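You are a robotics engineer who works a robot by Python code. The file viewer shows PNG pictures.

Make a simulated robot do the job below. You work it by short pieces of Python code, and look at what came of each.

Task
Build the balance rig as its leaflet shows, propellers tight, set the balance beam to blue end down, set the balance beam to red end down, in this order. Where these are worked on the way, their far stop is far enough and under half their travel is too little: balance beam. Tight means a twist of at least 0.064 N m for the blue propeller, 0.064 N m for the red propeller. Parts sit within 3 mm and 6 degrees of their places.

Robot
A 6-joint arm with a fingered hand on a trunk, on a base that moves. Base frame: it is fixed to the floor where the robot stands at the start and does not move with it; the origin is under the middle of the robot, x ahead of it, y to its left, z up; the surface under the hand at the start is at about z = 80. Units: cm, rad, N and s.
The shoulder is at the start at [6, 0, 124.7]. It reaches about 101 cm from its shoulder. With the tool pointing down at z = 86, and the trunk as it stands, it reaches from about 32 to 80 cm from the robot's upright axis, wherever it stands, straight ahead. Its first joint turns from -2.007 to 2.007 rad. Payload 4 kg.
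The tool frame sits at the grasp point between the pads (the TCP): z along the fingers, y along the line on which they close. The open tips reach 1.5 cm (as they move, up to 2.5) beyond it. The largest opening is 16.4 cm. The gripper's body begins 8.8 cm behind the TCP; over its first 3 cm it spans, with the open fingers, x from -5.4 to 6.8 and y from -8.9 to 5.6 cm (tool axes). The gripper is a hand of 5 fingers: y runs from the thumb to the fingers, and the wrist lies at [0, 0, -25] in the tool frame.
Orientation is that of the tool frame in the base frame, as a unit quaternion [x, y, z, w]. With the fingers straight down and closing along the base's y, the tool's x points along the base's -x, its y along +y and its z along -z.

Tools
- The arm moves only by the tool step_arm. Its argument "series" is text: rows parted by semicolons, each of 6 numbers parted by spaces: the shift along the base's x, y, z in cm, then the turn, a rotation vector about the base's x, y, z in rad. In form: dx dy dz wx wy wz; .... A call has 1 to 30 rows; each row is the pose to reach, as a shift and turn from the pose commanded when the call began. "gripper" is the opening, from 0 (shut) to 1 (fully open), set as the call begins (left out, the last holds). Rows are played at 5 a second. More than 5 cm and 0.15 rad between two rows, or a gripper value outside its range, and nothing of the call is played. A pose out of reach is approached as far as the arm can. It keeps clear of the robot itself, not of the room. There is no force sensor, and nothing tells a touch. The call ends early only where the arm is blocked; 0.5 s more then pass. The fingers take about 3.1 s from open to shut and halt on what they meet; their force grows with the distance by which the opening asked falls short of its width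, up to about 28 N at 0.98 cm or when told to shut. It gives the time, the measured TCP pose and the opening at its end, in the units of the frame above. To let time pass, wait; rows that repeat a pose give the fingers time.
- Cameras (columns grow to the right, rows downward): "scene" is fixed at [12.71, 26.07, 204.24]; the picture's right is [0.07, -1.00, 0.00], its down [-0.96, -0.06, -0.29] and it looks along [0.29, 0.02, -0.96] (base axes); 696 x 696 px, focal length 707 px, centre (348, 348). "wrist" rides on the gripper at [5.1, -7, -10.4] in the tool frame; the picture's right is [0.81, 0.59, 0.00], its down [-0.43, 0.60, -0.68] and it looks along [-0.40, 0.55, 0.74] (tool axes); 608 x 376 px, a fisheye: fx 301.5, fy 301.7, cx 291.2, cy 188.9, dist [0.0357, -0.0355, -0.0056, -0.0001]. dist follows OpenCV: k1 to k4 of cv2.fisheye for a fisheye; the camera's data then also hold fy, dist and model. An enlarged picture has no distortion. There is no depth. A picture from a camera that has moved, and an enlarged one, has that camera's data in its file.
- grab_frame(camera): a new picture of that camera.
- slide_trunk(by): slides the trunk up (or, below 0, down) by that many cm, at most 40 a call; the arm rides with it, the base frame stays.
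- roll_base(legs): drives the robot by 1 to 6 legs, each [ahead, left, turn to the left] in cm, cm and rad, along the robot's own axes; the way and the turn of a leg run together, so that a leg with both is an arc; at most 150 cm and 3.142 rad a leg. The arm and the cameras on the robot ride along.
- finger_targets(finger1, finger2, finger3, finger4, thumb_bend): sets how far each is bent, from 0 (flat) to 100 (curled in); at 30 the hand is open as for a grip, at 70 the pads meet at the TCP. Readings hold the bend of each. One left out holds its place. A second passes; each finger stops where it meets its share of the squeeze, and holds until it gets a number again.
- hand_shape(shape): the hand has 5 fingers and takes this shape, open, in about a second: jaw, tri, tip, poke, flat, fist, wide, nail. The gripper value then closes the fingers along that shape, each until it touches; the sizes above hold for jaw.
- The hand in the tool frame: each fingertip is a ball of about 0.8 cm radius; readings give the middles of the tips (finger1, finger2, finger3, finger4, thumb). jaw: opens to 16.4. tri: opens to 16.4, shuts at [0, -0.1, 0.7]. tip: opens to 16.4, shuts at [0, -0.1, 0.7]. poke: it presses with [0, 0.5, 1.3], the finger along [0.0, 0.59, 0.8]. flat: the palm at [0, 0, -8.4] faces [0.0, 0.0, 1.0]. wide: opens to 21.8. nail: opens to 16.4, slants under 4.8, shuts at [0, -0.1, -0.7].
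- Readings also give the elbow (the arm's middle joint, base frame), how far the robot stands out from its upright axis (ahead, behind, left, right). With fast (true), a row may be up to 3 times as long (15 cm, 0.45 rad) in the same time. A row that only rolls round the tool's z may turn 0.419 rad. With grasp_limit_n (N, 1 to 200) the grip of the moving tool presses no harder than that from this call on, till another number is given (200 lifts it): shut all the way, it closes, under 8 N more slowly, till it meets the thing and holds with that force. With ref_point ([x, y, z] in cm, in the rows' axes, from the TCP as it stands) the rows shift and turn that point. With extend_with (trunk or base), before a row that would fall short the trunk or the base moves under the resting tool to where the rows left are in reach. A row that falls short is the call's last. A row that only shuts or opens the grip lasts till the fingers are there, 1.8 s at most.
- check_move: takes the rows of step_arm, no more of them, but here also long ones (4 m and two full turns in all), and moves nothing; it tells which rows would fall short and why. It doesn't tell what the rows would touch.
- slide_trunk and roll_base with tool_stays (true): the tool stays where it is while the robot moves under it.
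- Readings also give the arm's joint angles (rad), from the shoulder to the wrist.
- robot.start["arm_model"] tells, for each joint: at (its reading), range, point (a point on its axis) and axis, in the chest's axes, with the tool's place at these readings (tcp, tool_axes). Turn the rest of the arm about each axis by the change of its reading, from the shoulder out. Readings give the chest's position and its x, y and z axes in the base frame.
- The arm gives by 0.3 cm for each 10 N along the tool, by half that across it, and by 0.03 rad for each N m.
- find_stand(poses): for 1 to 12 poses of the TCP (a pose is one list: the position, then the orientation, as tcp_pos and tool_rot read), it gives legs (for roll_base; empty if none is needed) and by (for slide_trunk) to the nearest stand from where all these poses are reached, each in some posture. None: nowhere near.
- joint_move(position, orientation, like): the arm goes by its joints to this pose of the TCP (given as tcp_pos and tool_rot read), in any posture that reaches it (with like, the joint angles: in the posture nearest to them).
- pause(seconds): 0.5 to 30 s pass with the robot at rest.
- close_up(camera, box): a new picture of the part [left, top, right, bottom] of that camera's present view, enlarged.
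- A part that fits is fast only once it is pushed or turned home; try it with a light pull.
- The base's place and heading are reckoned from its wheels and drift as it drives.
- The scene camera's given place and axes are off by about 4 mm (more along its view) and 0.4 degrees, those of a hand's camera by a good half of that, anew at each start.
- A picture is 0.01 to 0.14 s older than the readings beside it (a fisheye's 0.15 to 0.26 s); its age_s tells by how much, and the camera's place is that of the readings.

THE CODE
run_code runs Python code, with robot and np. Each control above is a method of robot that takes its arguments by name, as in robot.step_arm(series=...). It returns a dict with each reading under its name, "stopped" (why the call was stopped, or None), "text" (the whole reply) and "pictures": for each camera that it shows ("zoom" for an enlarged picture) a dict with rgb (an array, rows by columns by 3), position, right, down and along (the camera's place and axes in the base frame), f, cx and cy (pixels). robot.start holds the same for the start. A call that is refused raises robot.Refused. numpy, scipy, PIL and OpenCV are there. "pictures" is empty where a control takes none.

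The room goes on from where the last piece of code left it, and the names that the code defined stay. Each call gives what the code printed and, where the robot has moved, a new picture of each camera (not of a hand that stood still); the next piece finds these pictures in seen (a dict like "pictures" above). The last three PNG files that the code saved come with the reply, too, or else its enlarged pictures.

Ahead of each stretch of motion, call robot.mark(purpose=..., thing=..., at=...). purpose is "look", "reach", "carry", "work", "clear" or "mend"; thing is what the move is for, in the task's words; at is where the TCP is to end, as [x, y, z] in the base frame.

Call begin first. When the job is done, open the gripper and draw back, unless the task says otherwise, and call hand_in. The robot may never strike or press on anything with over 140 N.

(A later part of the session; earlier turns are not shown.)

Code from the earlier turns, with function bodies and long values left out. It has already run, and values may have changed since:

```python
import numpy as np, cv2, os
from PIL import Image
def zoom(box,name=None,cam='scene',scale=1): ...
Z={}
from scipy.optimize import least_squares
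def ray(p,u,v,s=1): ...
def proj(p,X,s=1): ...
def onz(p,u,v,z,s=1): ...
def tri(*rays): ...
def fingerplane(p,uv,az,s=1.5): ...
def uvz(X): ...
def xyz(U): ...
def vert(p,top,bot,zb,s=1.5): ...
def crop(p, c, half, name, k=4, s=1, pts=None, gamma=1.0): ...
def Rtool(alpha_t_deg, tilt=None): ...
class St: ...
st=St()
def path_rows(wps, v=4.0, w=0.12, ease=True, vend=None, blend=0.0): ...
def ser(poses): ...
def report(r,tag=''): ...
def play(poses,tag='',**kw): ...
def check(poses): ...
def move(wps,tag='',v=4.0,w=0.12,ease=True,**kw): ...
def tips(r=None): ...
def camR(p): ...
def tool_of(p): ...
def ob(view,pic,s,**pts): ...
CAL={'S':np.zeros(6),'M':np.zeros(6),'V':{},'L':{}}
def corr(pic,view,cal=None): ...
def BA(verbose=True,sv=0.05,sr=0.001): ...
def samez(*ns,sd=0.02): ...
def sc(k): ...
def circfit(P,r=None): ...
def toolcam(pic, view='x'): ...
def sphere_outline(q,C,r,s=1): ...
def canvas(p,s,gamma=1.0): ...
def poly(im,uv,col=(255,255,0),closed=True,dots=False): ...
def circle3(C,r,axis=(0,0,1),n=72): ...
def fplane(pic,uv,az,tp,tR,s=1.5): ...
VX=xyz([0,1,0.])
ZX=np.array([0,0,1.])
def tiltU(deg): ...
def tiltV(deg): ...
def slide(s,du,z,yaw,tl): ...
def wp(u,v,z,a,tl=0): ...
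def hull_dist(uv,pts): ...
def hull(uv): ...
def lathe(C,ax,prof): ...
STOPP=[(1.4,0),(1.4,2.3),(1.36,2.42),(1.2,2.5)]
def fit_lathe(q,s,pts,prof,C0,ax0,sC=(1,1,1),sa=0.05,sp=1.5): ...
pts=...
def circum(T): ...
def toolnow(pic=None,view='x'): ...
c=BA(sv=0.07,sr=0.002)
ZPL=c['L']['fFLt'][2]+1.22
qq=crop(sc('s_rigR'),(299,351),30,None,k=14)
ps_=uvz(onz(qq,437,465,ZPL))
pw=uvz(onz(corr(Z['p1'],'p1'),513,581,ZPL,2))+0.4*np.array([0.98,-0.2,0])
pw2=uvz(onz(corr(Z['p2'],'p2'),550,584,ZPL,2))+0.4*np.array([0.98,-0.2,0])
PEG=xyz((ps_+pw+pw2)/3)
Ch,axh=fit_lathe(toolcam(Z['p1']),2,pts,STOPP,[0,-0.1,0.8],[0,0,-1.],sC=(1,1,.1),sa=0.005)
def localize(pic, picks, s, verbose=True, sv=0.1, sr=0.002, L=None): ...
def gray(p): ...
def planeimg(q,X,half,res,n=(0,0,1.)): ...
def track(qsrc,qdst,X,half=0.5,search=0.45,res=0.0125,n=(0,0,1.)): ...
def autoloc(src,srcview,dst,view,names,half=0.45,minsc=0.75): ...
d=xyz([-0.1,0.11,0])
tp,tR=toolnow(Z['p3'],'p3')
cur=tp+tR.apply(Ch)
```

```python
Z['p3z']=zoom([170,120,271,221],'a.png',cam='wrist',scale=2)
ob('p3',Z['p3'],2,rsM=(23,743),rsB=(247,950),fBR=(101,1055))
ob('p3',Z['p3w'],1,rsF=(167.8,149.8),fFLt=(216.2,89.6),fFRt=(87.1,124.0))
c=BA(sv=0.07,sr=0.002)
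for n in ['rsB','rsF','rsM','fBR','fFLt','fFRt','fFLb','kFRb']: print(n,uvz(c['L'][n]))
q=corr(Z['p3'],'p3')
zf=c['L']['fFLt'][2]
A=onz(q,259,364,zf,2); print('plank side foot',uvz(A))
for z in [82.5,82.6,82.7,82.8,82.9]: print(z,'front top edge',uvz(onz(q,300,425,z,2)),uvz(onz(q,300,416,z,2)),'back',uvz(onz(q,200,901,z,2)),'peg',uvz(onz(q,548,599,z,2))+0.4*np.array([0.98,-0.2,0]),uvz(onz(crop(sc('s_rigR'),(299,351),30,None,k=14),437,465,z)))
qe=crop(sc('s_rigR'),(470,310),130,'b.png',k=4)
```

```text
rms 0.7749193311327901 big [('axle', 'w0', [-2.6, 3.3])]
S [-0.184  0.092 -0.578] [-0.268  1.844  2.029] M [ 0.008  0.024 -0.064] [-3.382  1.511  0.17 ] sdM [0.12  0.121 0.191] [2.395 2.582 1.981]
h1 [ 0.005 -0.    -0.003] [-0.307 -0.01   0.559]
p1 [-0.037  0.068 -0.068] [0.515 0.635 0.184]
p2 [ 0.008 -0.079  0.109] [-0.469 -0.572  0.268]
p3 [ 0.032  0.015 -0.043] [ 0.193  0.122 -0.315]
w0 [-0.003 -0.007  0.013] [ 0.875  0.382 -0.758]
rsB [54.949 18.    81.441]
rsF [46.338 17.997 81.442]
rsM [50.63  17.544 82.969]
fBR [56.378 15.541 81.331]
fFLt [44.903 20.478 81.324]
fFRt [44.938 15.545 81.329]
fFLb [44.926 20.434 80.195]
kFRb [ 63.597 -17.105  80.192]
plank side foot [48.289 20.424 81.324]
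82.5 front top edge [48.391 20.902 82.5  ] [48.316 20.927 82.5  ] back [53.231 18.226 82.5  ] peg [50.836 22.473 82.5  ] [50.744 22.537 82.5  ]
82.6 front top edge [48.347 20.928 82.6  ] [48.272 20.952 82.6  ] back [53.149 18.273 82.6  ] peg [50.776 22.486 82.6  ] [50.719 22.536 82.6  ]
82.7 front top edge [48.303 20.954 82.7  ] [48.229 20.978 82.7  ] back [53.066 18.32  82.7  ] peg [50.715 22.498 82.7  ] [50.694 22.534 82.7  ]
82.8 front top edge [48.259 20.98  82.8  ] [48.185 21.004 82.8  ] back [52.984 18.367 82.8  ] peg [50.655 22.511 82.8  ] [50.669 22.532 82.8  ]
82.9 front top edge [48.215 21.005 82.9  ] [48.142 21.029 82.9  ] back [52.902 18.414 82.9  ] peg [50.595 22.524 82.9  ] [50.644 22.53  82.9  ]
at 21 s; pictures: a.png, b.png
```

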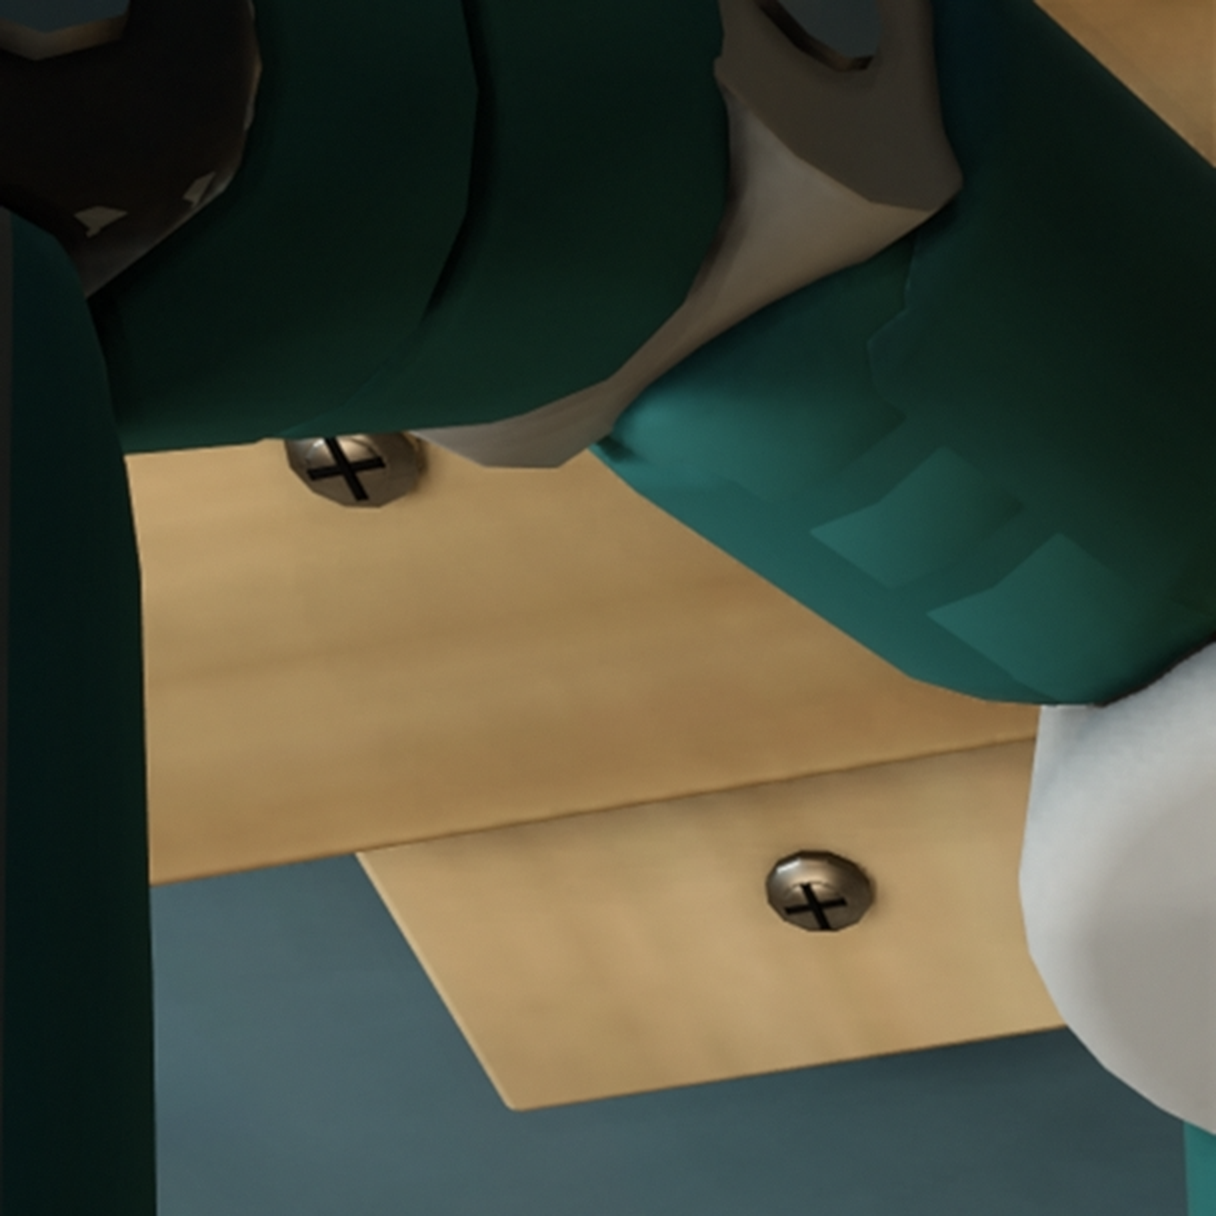

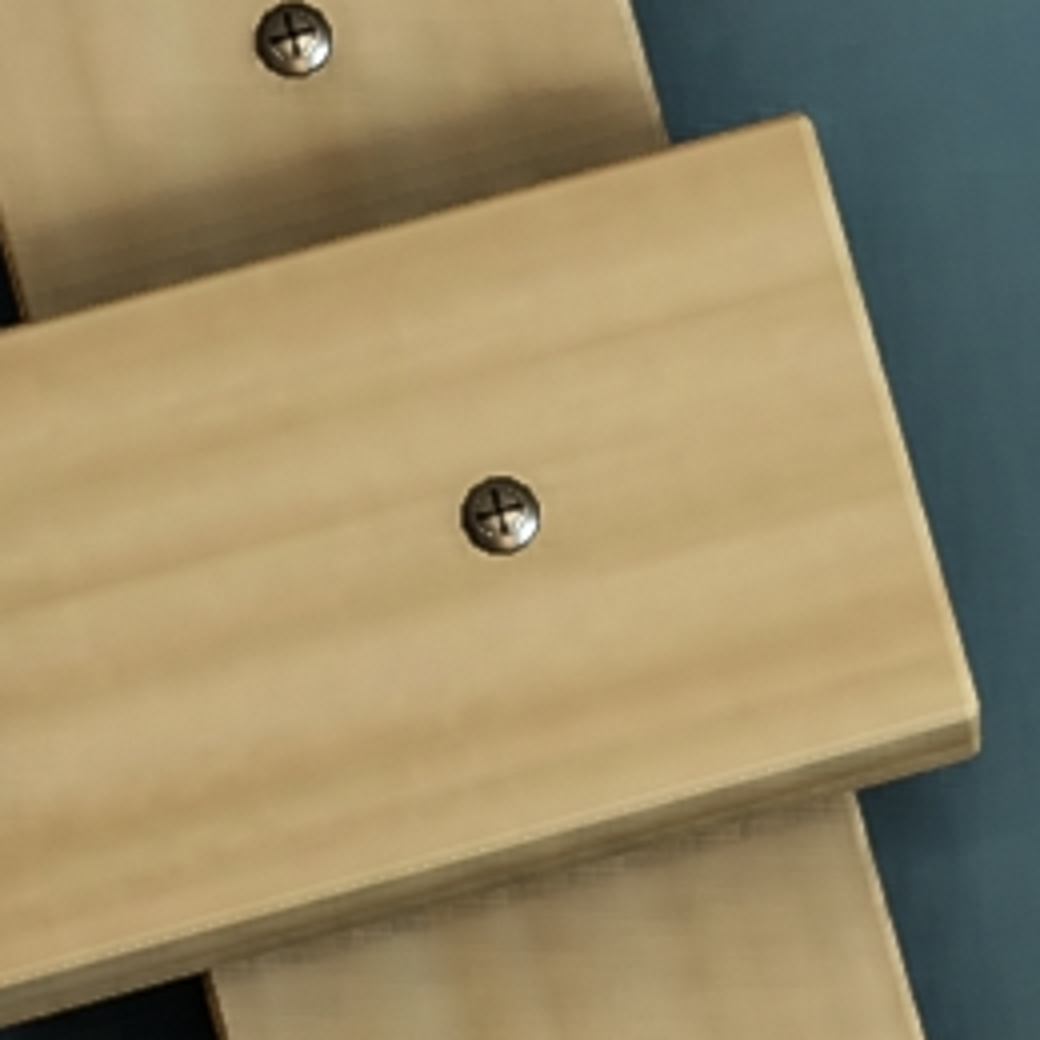

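```python
ZPL=82.85; ZT=80.17
PEG=xyz([50.65,22.53,ZPL])
robot.mark(purpose='mend',thing='stop onto its peg',at=np.round(PEG+[0,0,0.8],1).tolist())
d=xyz([-0.25,0.15,0])
r=move([(st.p+[0,0,1.15],st.R),(st.p+d+[0,0,1.3],st.R)],'realign',v=0.5)
def look(view,src='p2w',srcv='p2',names=['rsF','rsB','fBR','fFLt','fFRt'],save=True):
    Z[view+'w']=zoom([100,0,476,376],cam='wrist'); Z[view]=zoom([200,40,400,240],cam='wrist')
    autoloc(Z[src],srcv,Z[view+'w'],view,names)
    return toolnow(Z[view],view)
tp,tR=look('p4'); Ch=np.array([0.11,-0.25,0.8]); cur=tp+tR.apply(Ch); print('off',uvz(cur-PEG), 'tool-cmd',uvz(tp-st.p)); tips()
q=corr(Z['p4'],'p4'); im=canvas(q,2,0.6)
poly(im,proj(q,circle3(PEG,0.4),2)); poly(im,hull(proj(q,lathe(cur,ZX,STOPP),2)),(0,255,0)); Image.fromarray(im).save('a.png')
```

```text
realign t 22.5 stopped None uvz [50.801 22.437 85.12 ] err(uvz) [-0.062 -0.047  0.203] rot err [-0.004 -0.002 -0.003] open 9.76
{'rsF': [174.0, 160.5], 'rsB': [247.2, 315.6], 'fBR': [215.8, 337.6], 'fFLt': [220.7, 103.9], 'fFRt': [97.1, 136.2]}
loc [-0.008 -0.113 -0.139] [ 0.043  0.264 -0.099] res 1.4
off [-0.139 -0.047  1.401] tool-cmd [-0.081  0.001  0.135]
tips [[11.24, -3.64, -1.0], [1.13, 1.34, -0.8], [-0.96, 1.34, -0.84], [-11.15, -3.59, -1.03], [0.03, -2.01, -0.92]] r [11.815  1.753  1.648 11.714  2.01 ] bend [0.0, 72.0, 72.0, 7.0, 57.0] q [-0.84, 0.864, 0.0, 1.81, -0.007, 0.466, 0.086]
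at 23 s; pictures: scene, wrist, a.png
```

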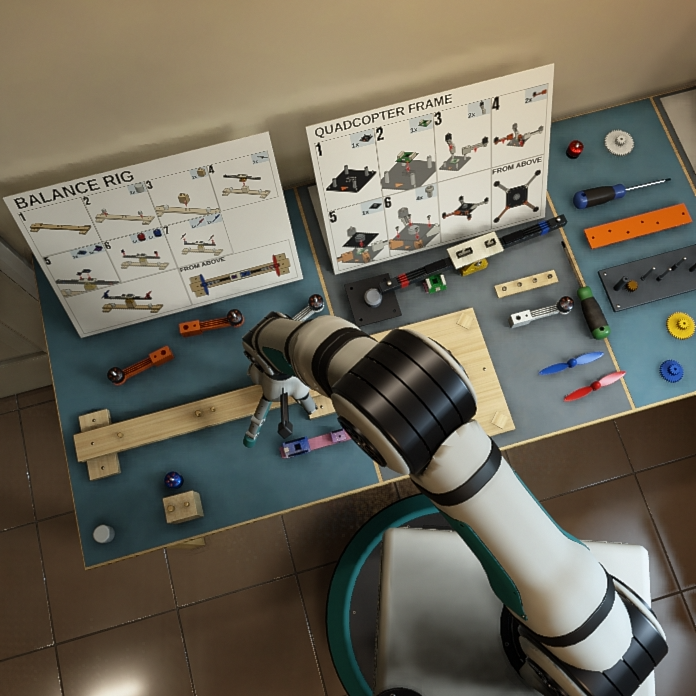

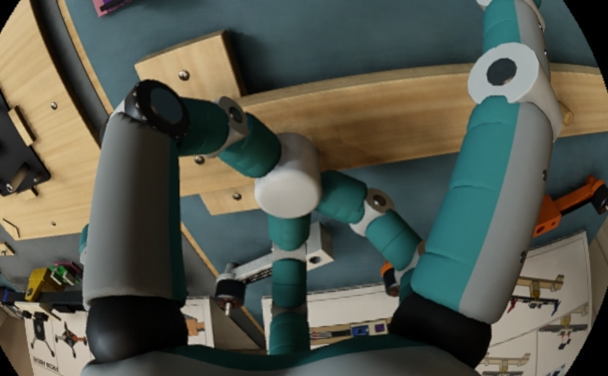

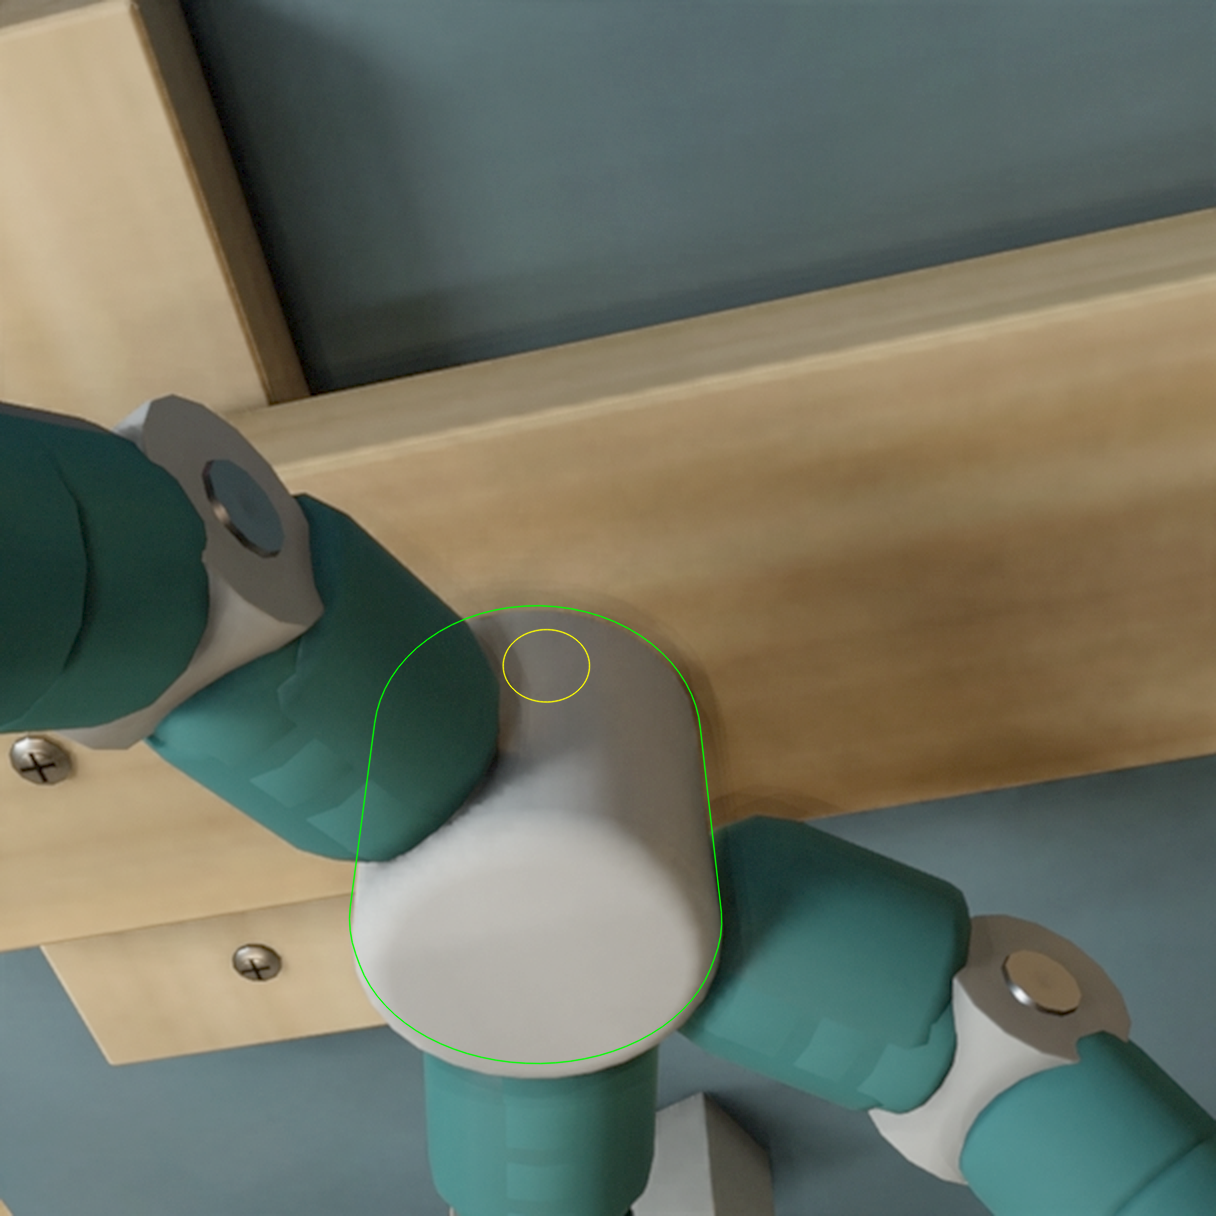

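```python
robot.mark(purpose='carry',thing='stop onto its peg',at=np.round(PEG+[0,0,0.7],1).tolist())
d=xyz([0.09,0.03,0])
r=move([(st.p+d+[0,0,-0.15],st.R),(st.p+d+[0,0,-0.95],st.R)],'engage',v=0.35)
tp,tR=look('p5'); Ch=np.array([0.11,-0.25,0.7]); cur=tp+tR.apply(Ch); print('off',uvz(cur-PEG), 'tool-cmd',uvz(tp-st.p)); tips()
q=corr(Z['p5'],'p5'); im=canvas(q,2,0.6)
poly(im,proj(q,circle3(PEG,1.4),2)); poly(im,hull(proj(q,lathe(cur,ZX,STOPP),2)),(0,255,0)); Image.fromarray(im).save('a.png')
```

```text
engage t 24.0 stopped None uvz [51.035 22.619 84.32 ] err(uvz) [0.082 0.104 0.353] rot err [-0.004  0.004 -0.003] open 9.76
{'rsF': [164.6, 165.5], 'rsB': [242.9, 324.4], 'fBR': [210.7, 346.4], 'fFLt': [212.6, 106.4], 'fFRt': [83.5, 140.3]}
loc [ 0.059  0.026 -0.073] [0.175 0.126 0.042] res 0.6
off [0.011 0.01  0.657] tool-cmd [-0.018  0.028  0.24 ]
tips [[11.24, -3.64, -1.0], [1.13, 1.34, -0.8], [-0.96, 1.34, -0.84], [-11.15, -3.59, -1.03], [0.03, -2.01, -0.92]] r [11.815  1.753  1.648 11.714  2.01 ] bend [0.0, 72.0, 72.0, 7.0, 57.0] q [-0.84, 0.89, 0.0, 1.791, -0.005, 0.461, 0.086]
at 24 s; pictures: scene, wrist, a.png
```

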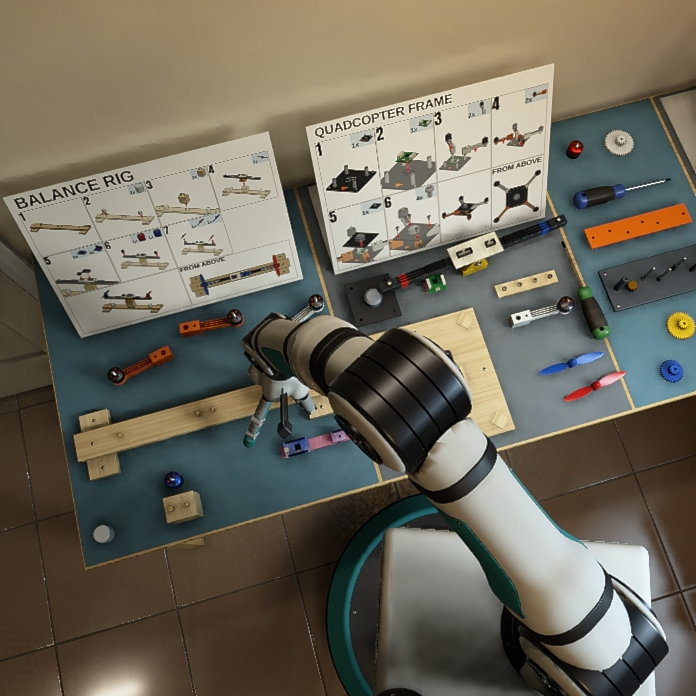

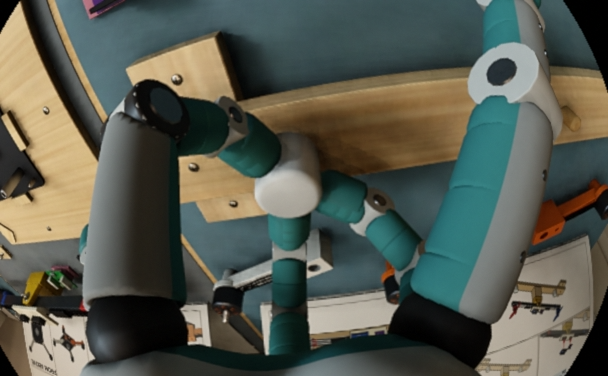

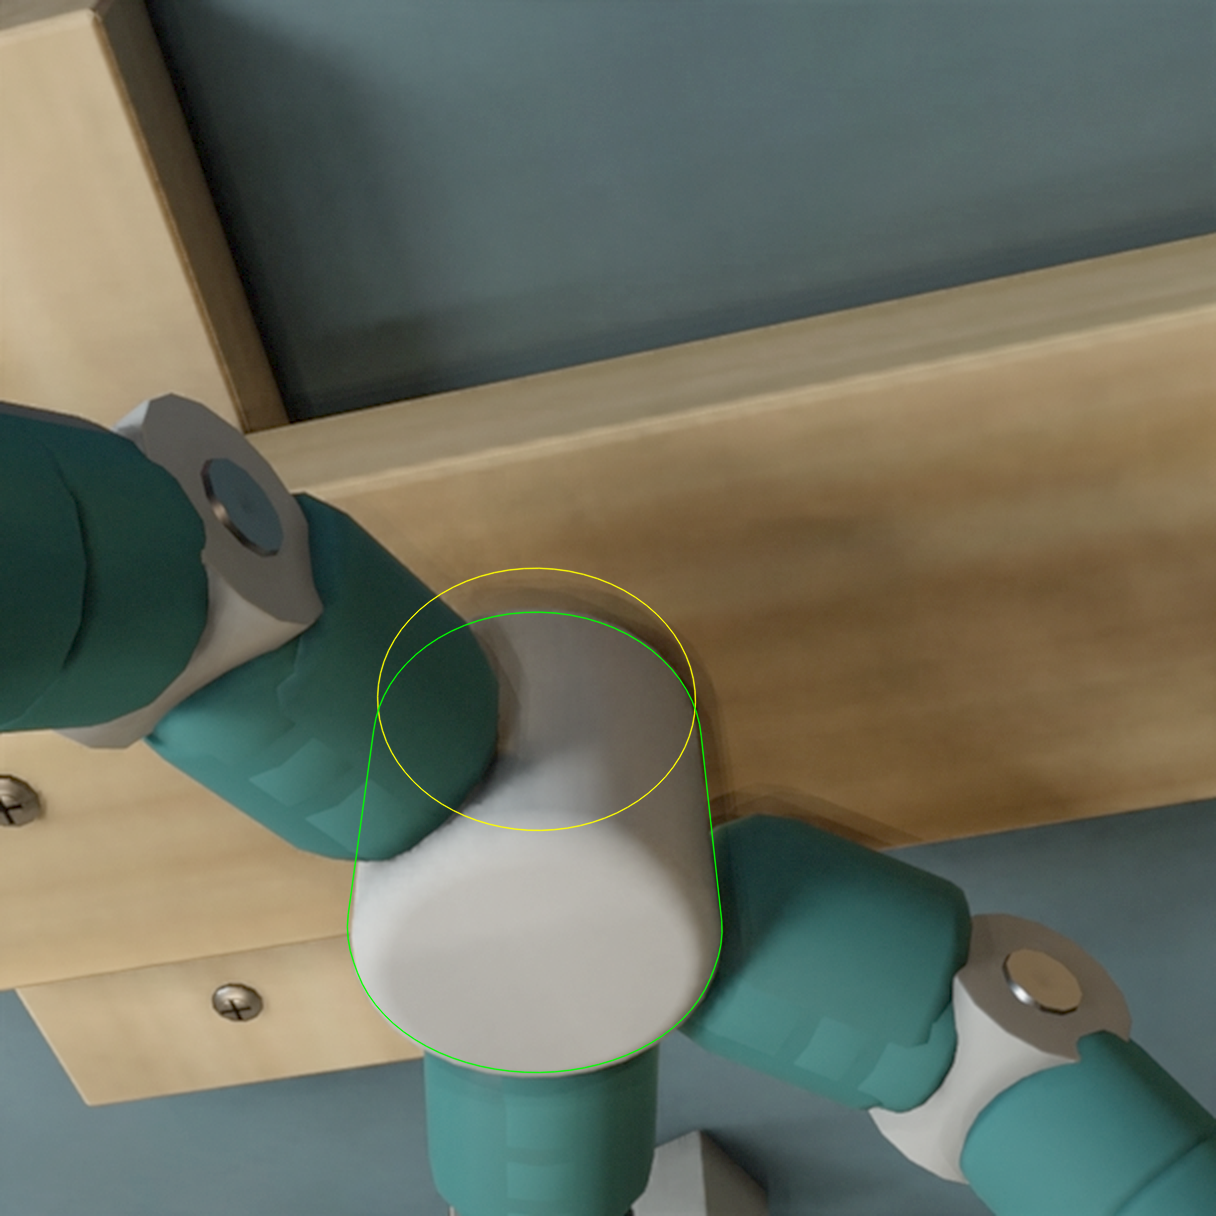

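```python
r=move([(st.p+[0,0,-1.55],st.R)],'press',v=0.4)
tp,tR=look('p6'); cur=tp+tR.apply(Ch); print('off',uvz(cur-PEG), 'tool-cmd',uvz(tp-st.p)); tips()
q=corr(Z['p6'],'p6'); im=canvas(q,2,0.6)
poly(im,hull(proj(q,lathe(PEG,ZX,STOPP),2))); Image.fromarray(im).save('a.png')
```

```text
press t 25.4 stopped None uvz [50.816 22.57  83.47 ] err(uvz) [-0.137  0.055  1.053] rot err [-0.003 -0.006 -0.001] open 9.75
{'rsB': [240.7, 333.5], 'fBR': [207.9, 355.4], 'fFLt': [206.9, 112.4], 'fFRt': [72.4, 148.1]}
loc [ 0.083 -0.071  0.08 ] [-0.194  0.031  0.358] res 0.5
off [ 0.029  0.001 -0.091] tool-cmd [-0.007  0.016  1.044]
tips [[11.24, -3.64, -1.0], [1.09, 1.25, -0.8], [-0.98, 1.34, -0.92], [-11.15, -3.59, -1.03], [-0.04, -2.12, -1.01]] r [11.815  1.658  1.66  11.714  2.12 ] bend [0.0, 72.0, 73.0, 7.0, 57.0] q [-0.84, 0.909, 0.0, 1.782, -0.009, 0.445, 0.089]
at 25 s; pictures: scene, wrist, a.png
```

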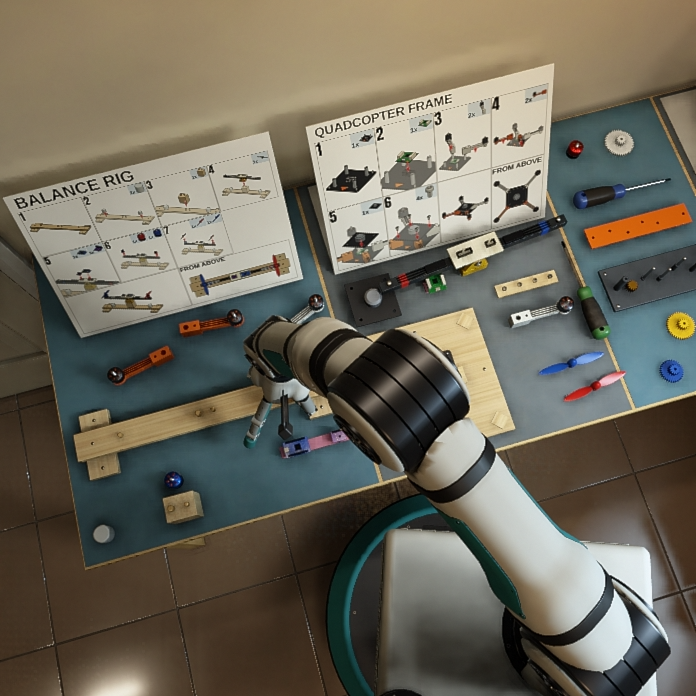

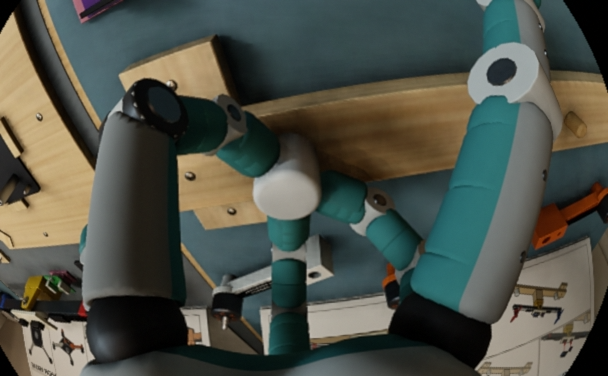

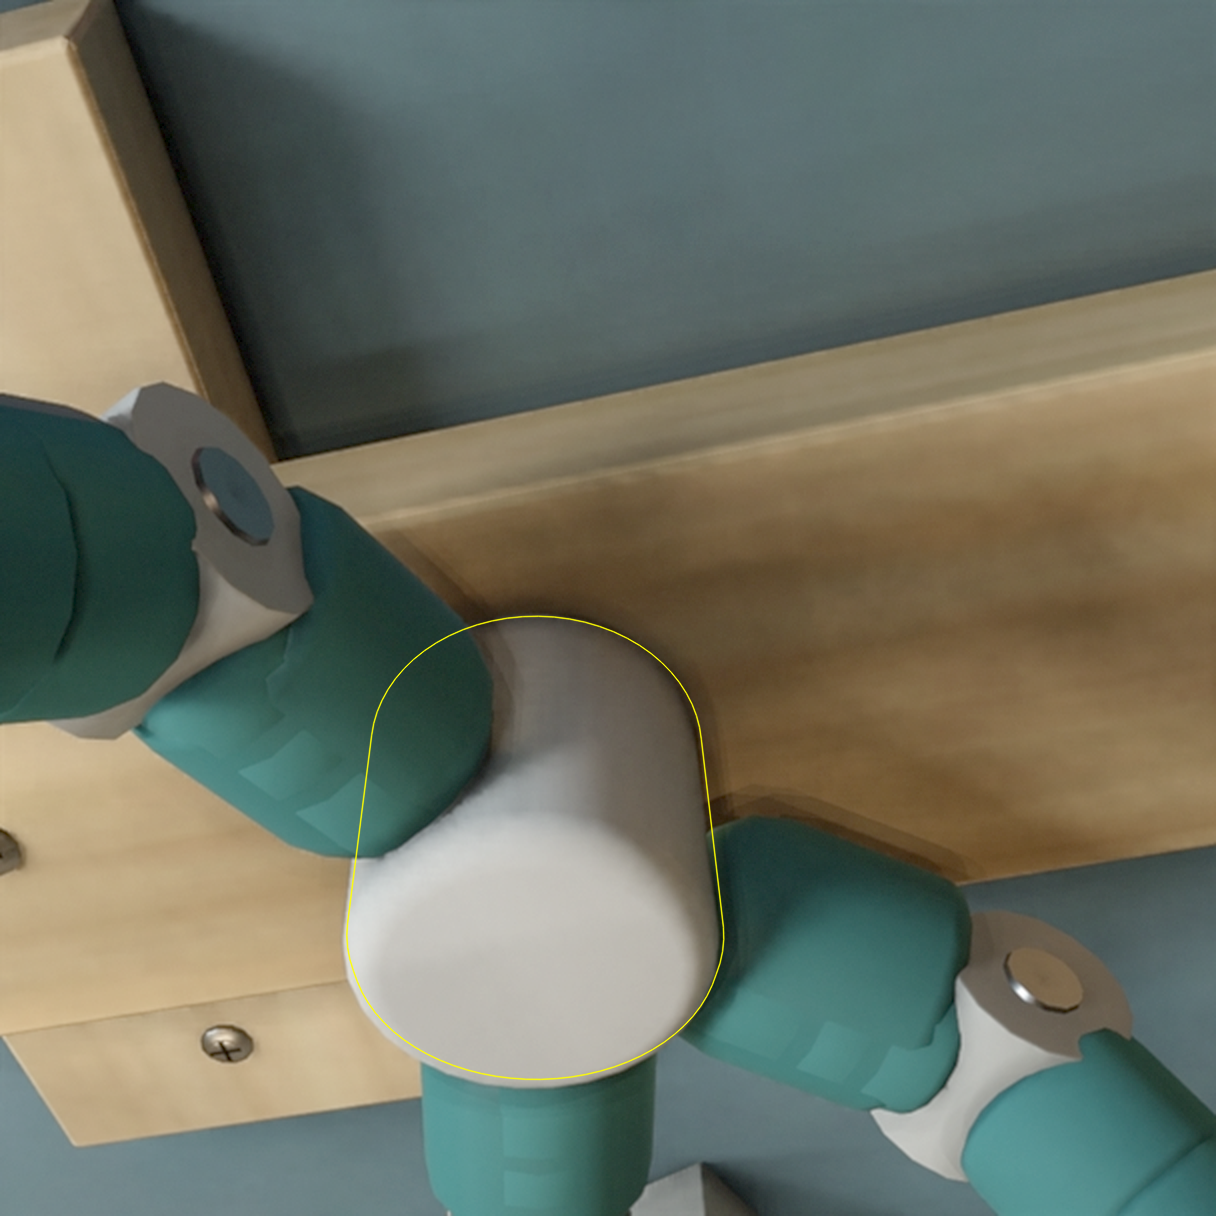

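```python
robot.mark(purpose='work',thing='stop: light pull',at=np.round(st.p+[0,0,1.25],1).tolist())
r=move([(st.p+[0,0,1.25],st.R)],'pull',v=0.5)
tp,tR=look('p7'); cur=tp+tR.apply(Ch); print('off',uvz(cur-PEG), 'tool-cmd',uvz(tp-st.p)); tips()
q=corr(Z['p7'],'p7'); im=canvas(q,2,0.6)
poly(im,hull(proj(q,lathe(PEG,ZX,STOPP),2))); Image.fromarray(im).save('a.png')
P=sc('post')
S1=uvz(onz(P,149,800,ZT+2.45,1.5)); print('stop1',S1)
print('post',[uvz(onz(P,*uv,ZT+5.5,1.5)) for uv in [(701,482),(967,411),(1009,627),(741,697)]])
print('blue motor',uvz(onz(P,786,311,ZT+2.4,1.5)))
print('pegL',uvz(onz(sc('s_rigL'),359,299,ZPL+1.15)),'pegR',uvz(onz(sc('s_rigR'),298,348,ZPL+1.15)))
```

```text
pull t 26.7 stopped None uvz [50.748 22.499 83.85 ] err(uvz) [-0.205 -0.016  0.183] rot err [-0.004 -0.002 -0.001] open 9.76
{'rsB': [241.9, 331.6], 'fBR': [208.9, 353.6], 'fFLt': [209.4, 111.7], 'fFRt': [76.7, 146.0]}
loc [ 0.035  0.077 -0.156] [0.197 0.24  0.067] res 0.8
off [-0.012 -0.005  0.14 ] tool-cmd [-0.044  0.012  0.024]
tips [[11.24, -3.64, -1.0], [1.09, 1.28, -0.82], [-0.96, 1.25, -0.71], [-11.15, -3.59, -1.03], [0.01, -2.07, -0.92]] r [11.815  1.681  1.576 11.714  2.07 ] bend [0.0, 72.0, 72.0, 7.0, 57.0] q [-0.84, 0.897, 0.0, 1.792, -0.007, 0.449, 0.086]
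stop1 [35.299 58.713 82.62 ]
post [array([37.751, 47.095, 85.67 ]), array([37.687, 42.166, 85.67 ]), array([33.715, 42.244, 85.67 ]), array([33.818, 47.157, 85.67 ])]
blue motor [40.873 45.628 82.57 ]
pegL [50.447 52.414 84.   ] pegR [50.55  22.518 84.   ]
at 27 s; pictures: scene, wrist, a.png
```

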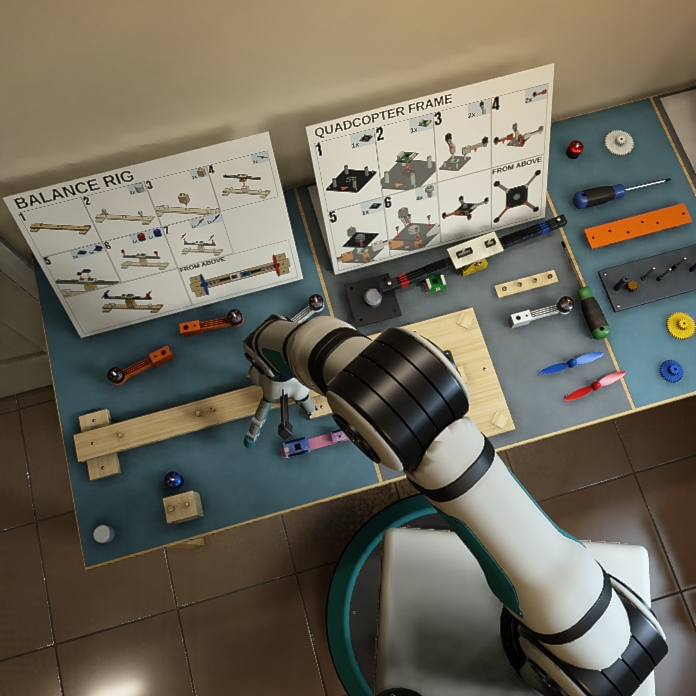

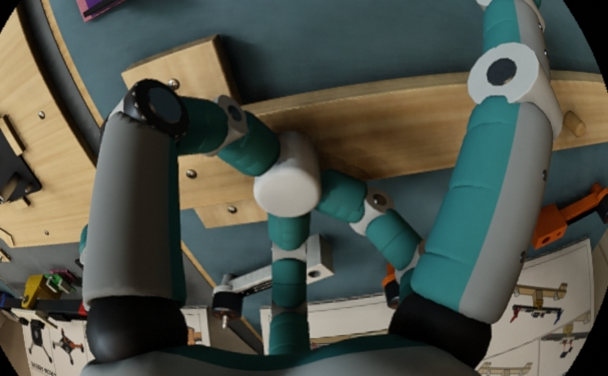

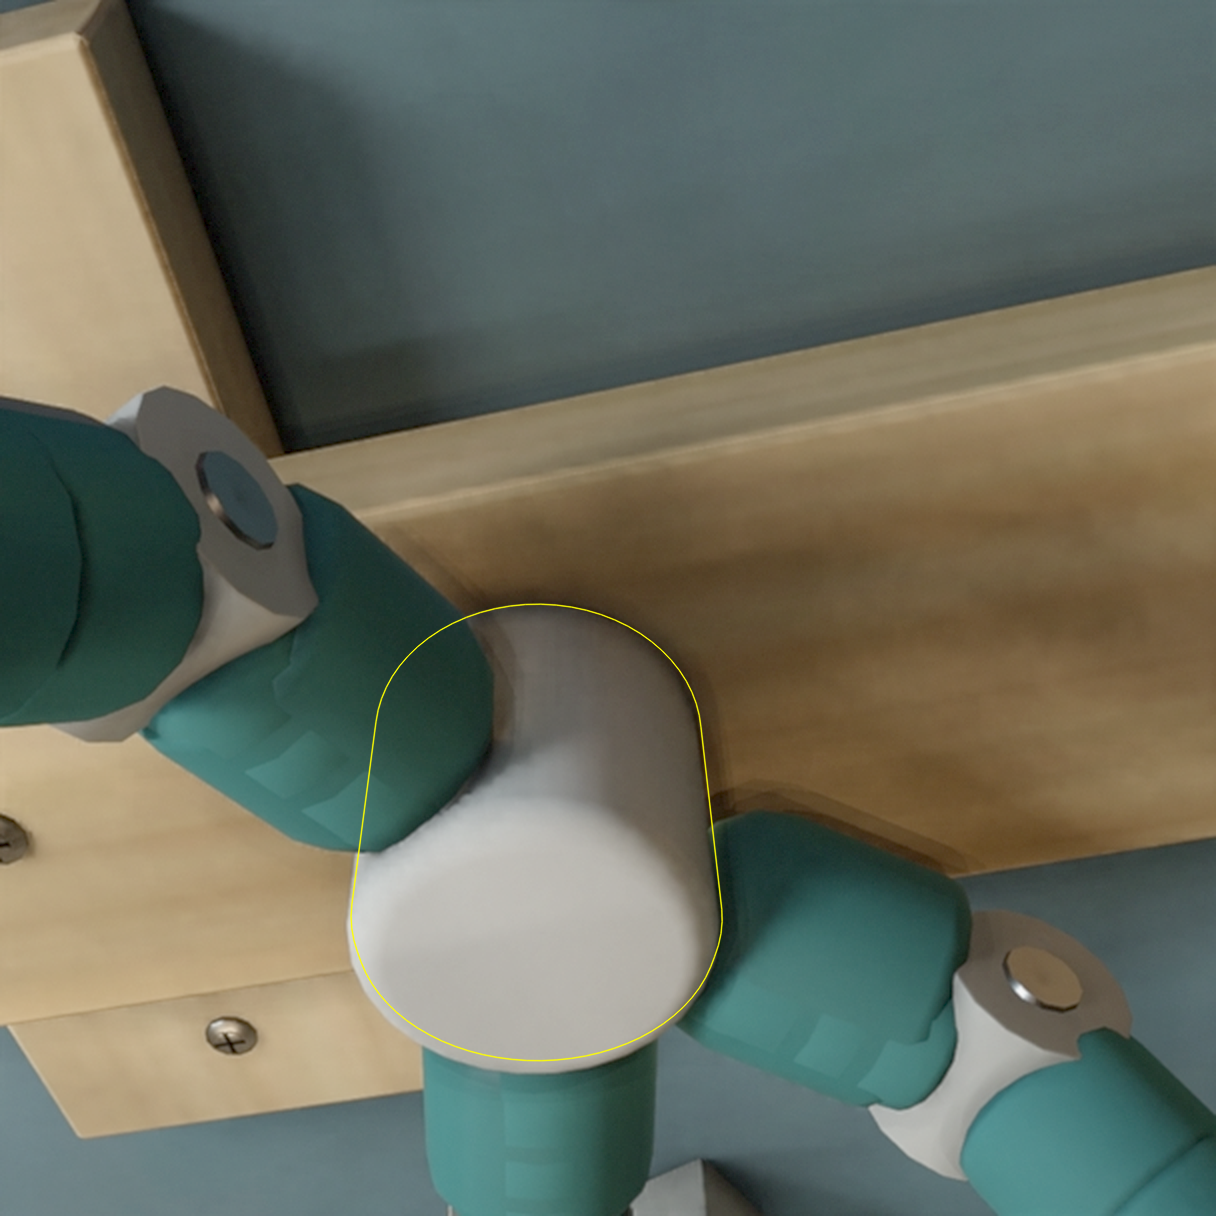

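```python
OFF=np.array([-0.03,0.03,0.17])
def aim(u,v,z,a,tilt=None): return (xyz(np.array([u,v,z])-OFF),Rtool(a,tilt))
STOPP=[(1.4,0),(1.4,2.35),(1.36,2.5),(1.2,2.6)]
robot.mark(purpose='clear',thing='stop',at=np.round(st.p+[0,0,5],1).tolist())
r=play([(st.p,st.R)],'open',gripper=0.26); tips()
robot.mark(purpose='reach',thing='second stop',at=xyz([35.4,58.8,81.05]).round(1).tolist())
u0=uvz(st.p)
ps=path_rows([(st.p+[0,0,4],st.R),aim(48.5,28,90.5,30),aim(37.5,54,90.5,52),aim(35.45,58.8,86.5,55),aim(35.42,58.88,81.05,55)],v=4.0)
r=play(ps,'to stop1'); tips()
Z['g1']=zoom([200,40,400,240],cam='wrist')
q=corr(Z['g1'],'g1'); im=canvas(q,2,0.6)
poly(im,hull(proj(q,lathe(xyz([35.3,58.71,ZT]),ZX,STOPP),2))); Image.fromarray(im).save('a.png'); print(uvz(toolnow(Z['g1'])[0]))
```

```text
open t 28.2 stopped None uvz [50.819 22.579 84.01 ] err(uvz) [-0.134  0.065  0.343] rot err [-0.003 -0.    -0.001] open 4.23
tips [[11.24, -3.64, -1.0], [1.71, 2.41, -0.71], [-1.7, 2.43, -0.77], [-10.95, -3.61, -0.85], [-0.07, -3.01, -0.72]] r [11.815  2.955  2.966 11.53   3.011] bend [0.0, 64.0, 64.0, 1.0, 53.0] q [-0.84, 0.895, 0.0, 1.792, -0.007, 0.452, 0.086]
to stop1 t 31.8 stopped None uvz [35.382 58.684 81.01 ] err(uvz) [-0.068 -0.166  0.13 ] rot err [-0.004 -0.003 -0.003] open 4.26
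tips [[11.27, -3.82, -1.13], [1.71, 2.41, -0.71], [-1.7, 2.43, -0.77], [-11.23, -3.68, -1.04], [-0.07, -3.01, -0.72]] r [11.9    2.955  2.966 11.818  3.011] bend [0.0, 64.0, 64.0, 0.0, 53.0] q [-1.459, 1.288, 0.0, 1.026, -0.007, 0.826, 0.164]
[35.427 58.718 81.019]
at 32 s; pictures: scene, wrist, a.png
```

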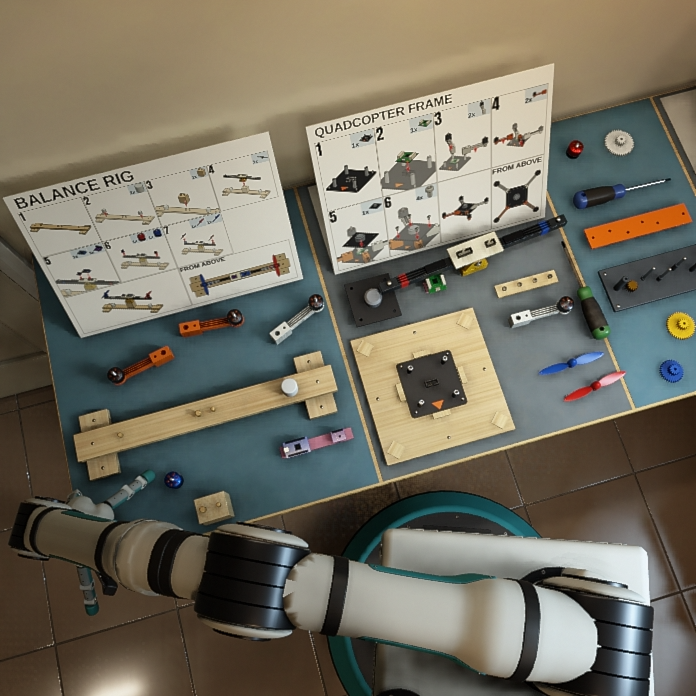

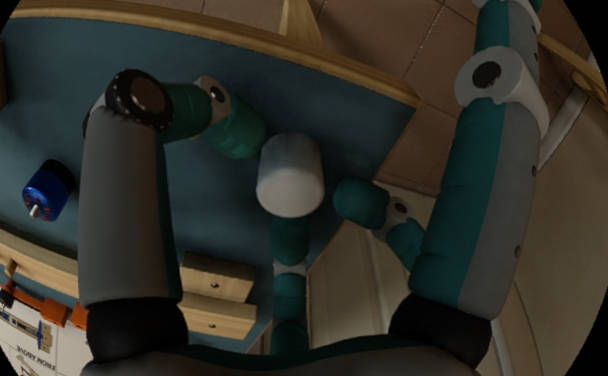

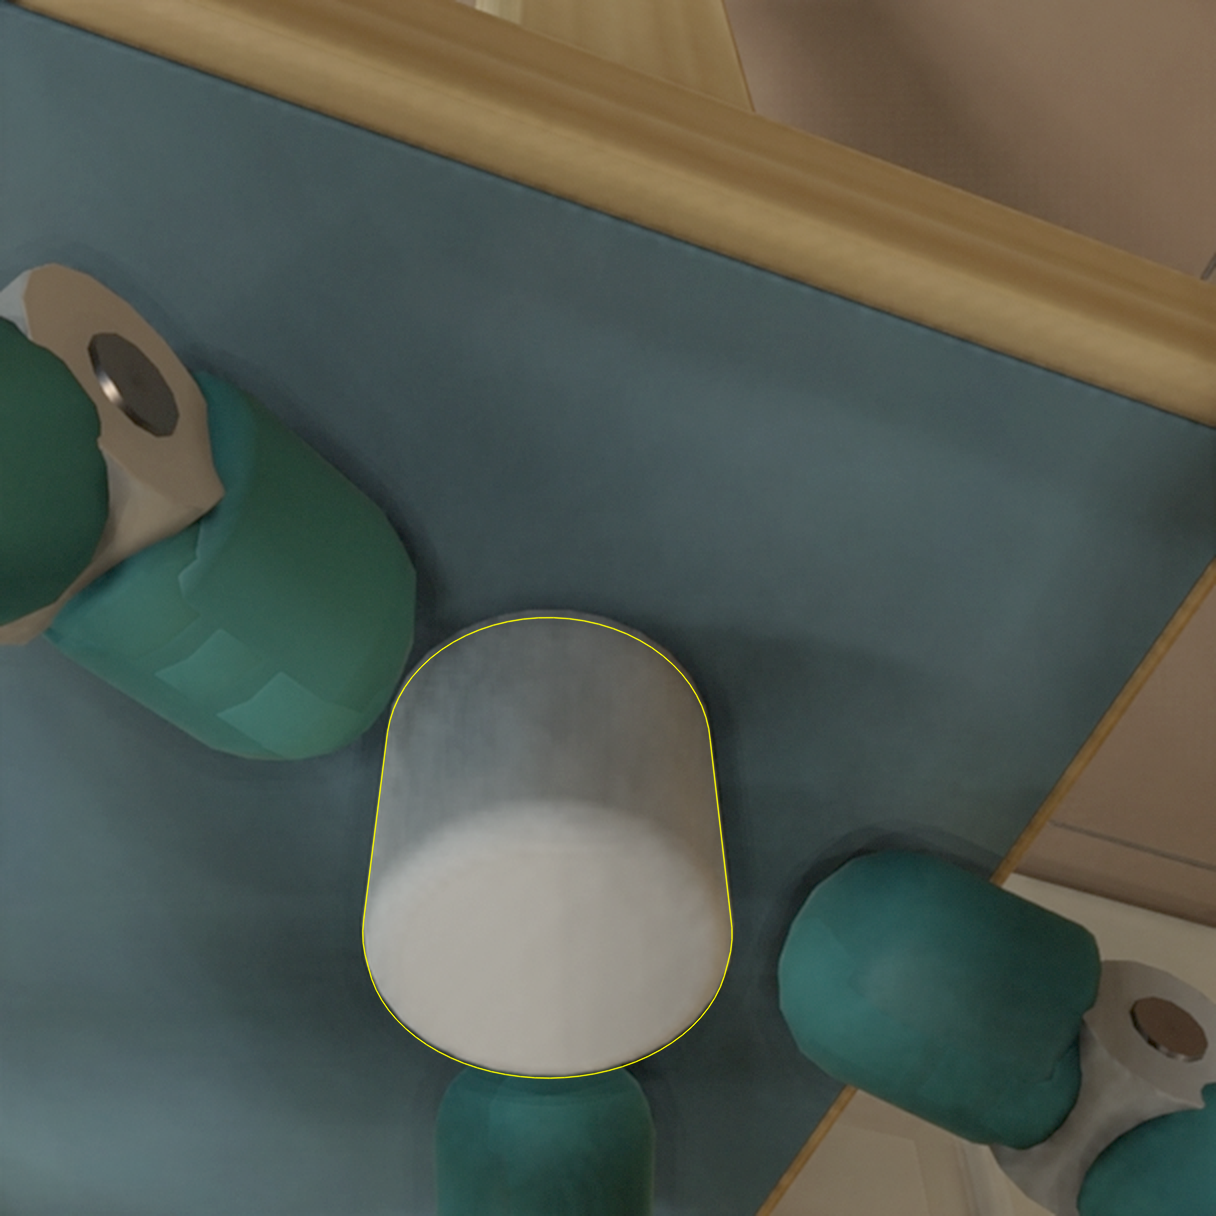

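```python
Z['post2']=zoom([150,440,266,556],'b.png',scale=1.5)
Z['stopR']=zoom([240,330,356,446],'c.png',scale=1.2)
robot.mark(purpose='reach',thing='second stop',at=np.round(st.p,1).tolist())
r=play([(st.p,st.R)],'close',gripper=0.0); tips()
r=robot.finger_targets(finger1=0,finger4=0); report(r,'spread'); tips()
Z['g2']=zoom([200,40,400,240],'a.png',cam='wrist',scale=2); print(uvz(toolnow(Z['g2'])[0])); print(circum(np.array(st.last['fingertips'])[[1,2,4]]))
```

```text
close t 33.1 stopped None uvz [35.404 58.687 81.02 ] err(uvz) [-0.046 -0.163  0.14 ] rot err [-0.004 -0.003 -0.003] open 2.42
tips [[11.18, -3.56, -0.98], [1.23, 1.56, -0.85], [-1.04, 1.43, -0.85], [-10.99, -3.6, -0.82], [-0.06, -2.01, -0.84]] r [11.733  1.987  1.768 11.565  2.011] bend [0.0, 71.0, 72.0, 4.0, 58.0] q [-1.459, 1.288, 0.0, 1.026, -0.007, 0.824, 0.164]
spread t 34.0 stopped None uvz [35.395 58.69  81.02 ] err(uvz) [-0.055 -0.16   0.14 ] rot err [-0.004 -0.003 -0.003] open 9.89
tips [[11.18, -3.65, -1.12], [1.08, 1.6, -0.84], [-1.04, 1.43, -0.85], [-11.37, -3.68, -1.13], [0.01, -1.89, -0.83]] r [11.761  1.93   1.768 11.951  1.89 ] bend [0.0, 71.0, 72.0, 0.0, 58.0] q [-1.459, 1.288, 0.0, 1.026, -0.007, 0.824, 0.164]
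[35.439 58.719 81.032]
(array([ 0.143, -0.022]), np.float64(1.8729220583069084))
at 34 s; pictures: scene, wrist, b.png, c.png, a.png
```

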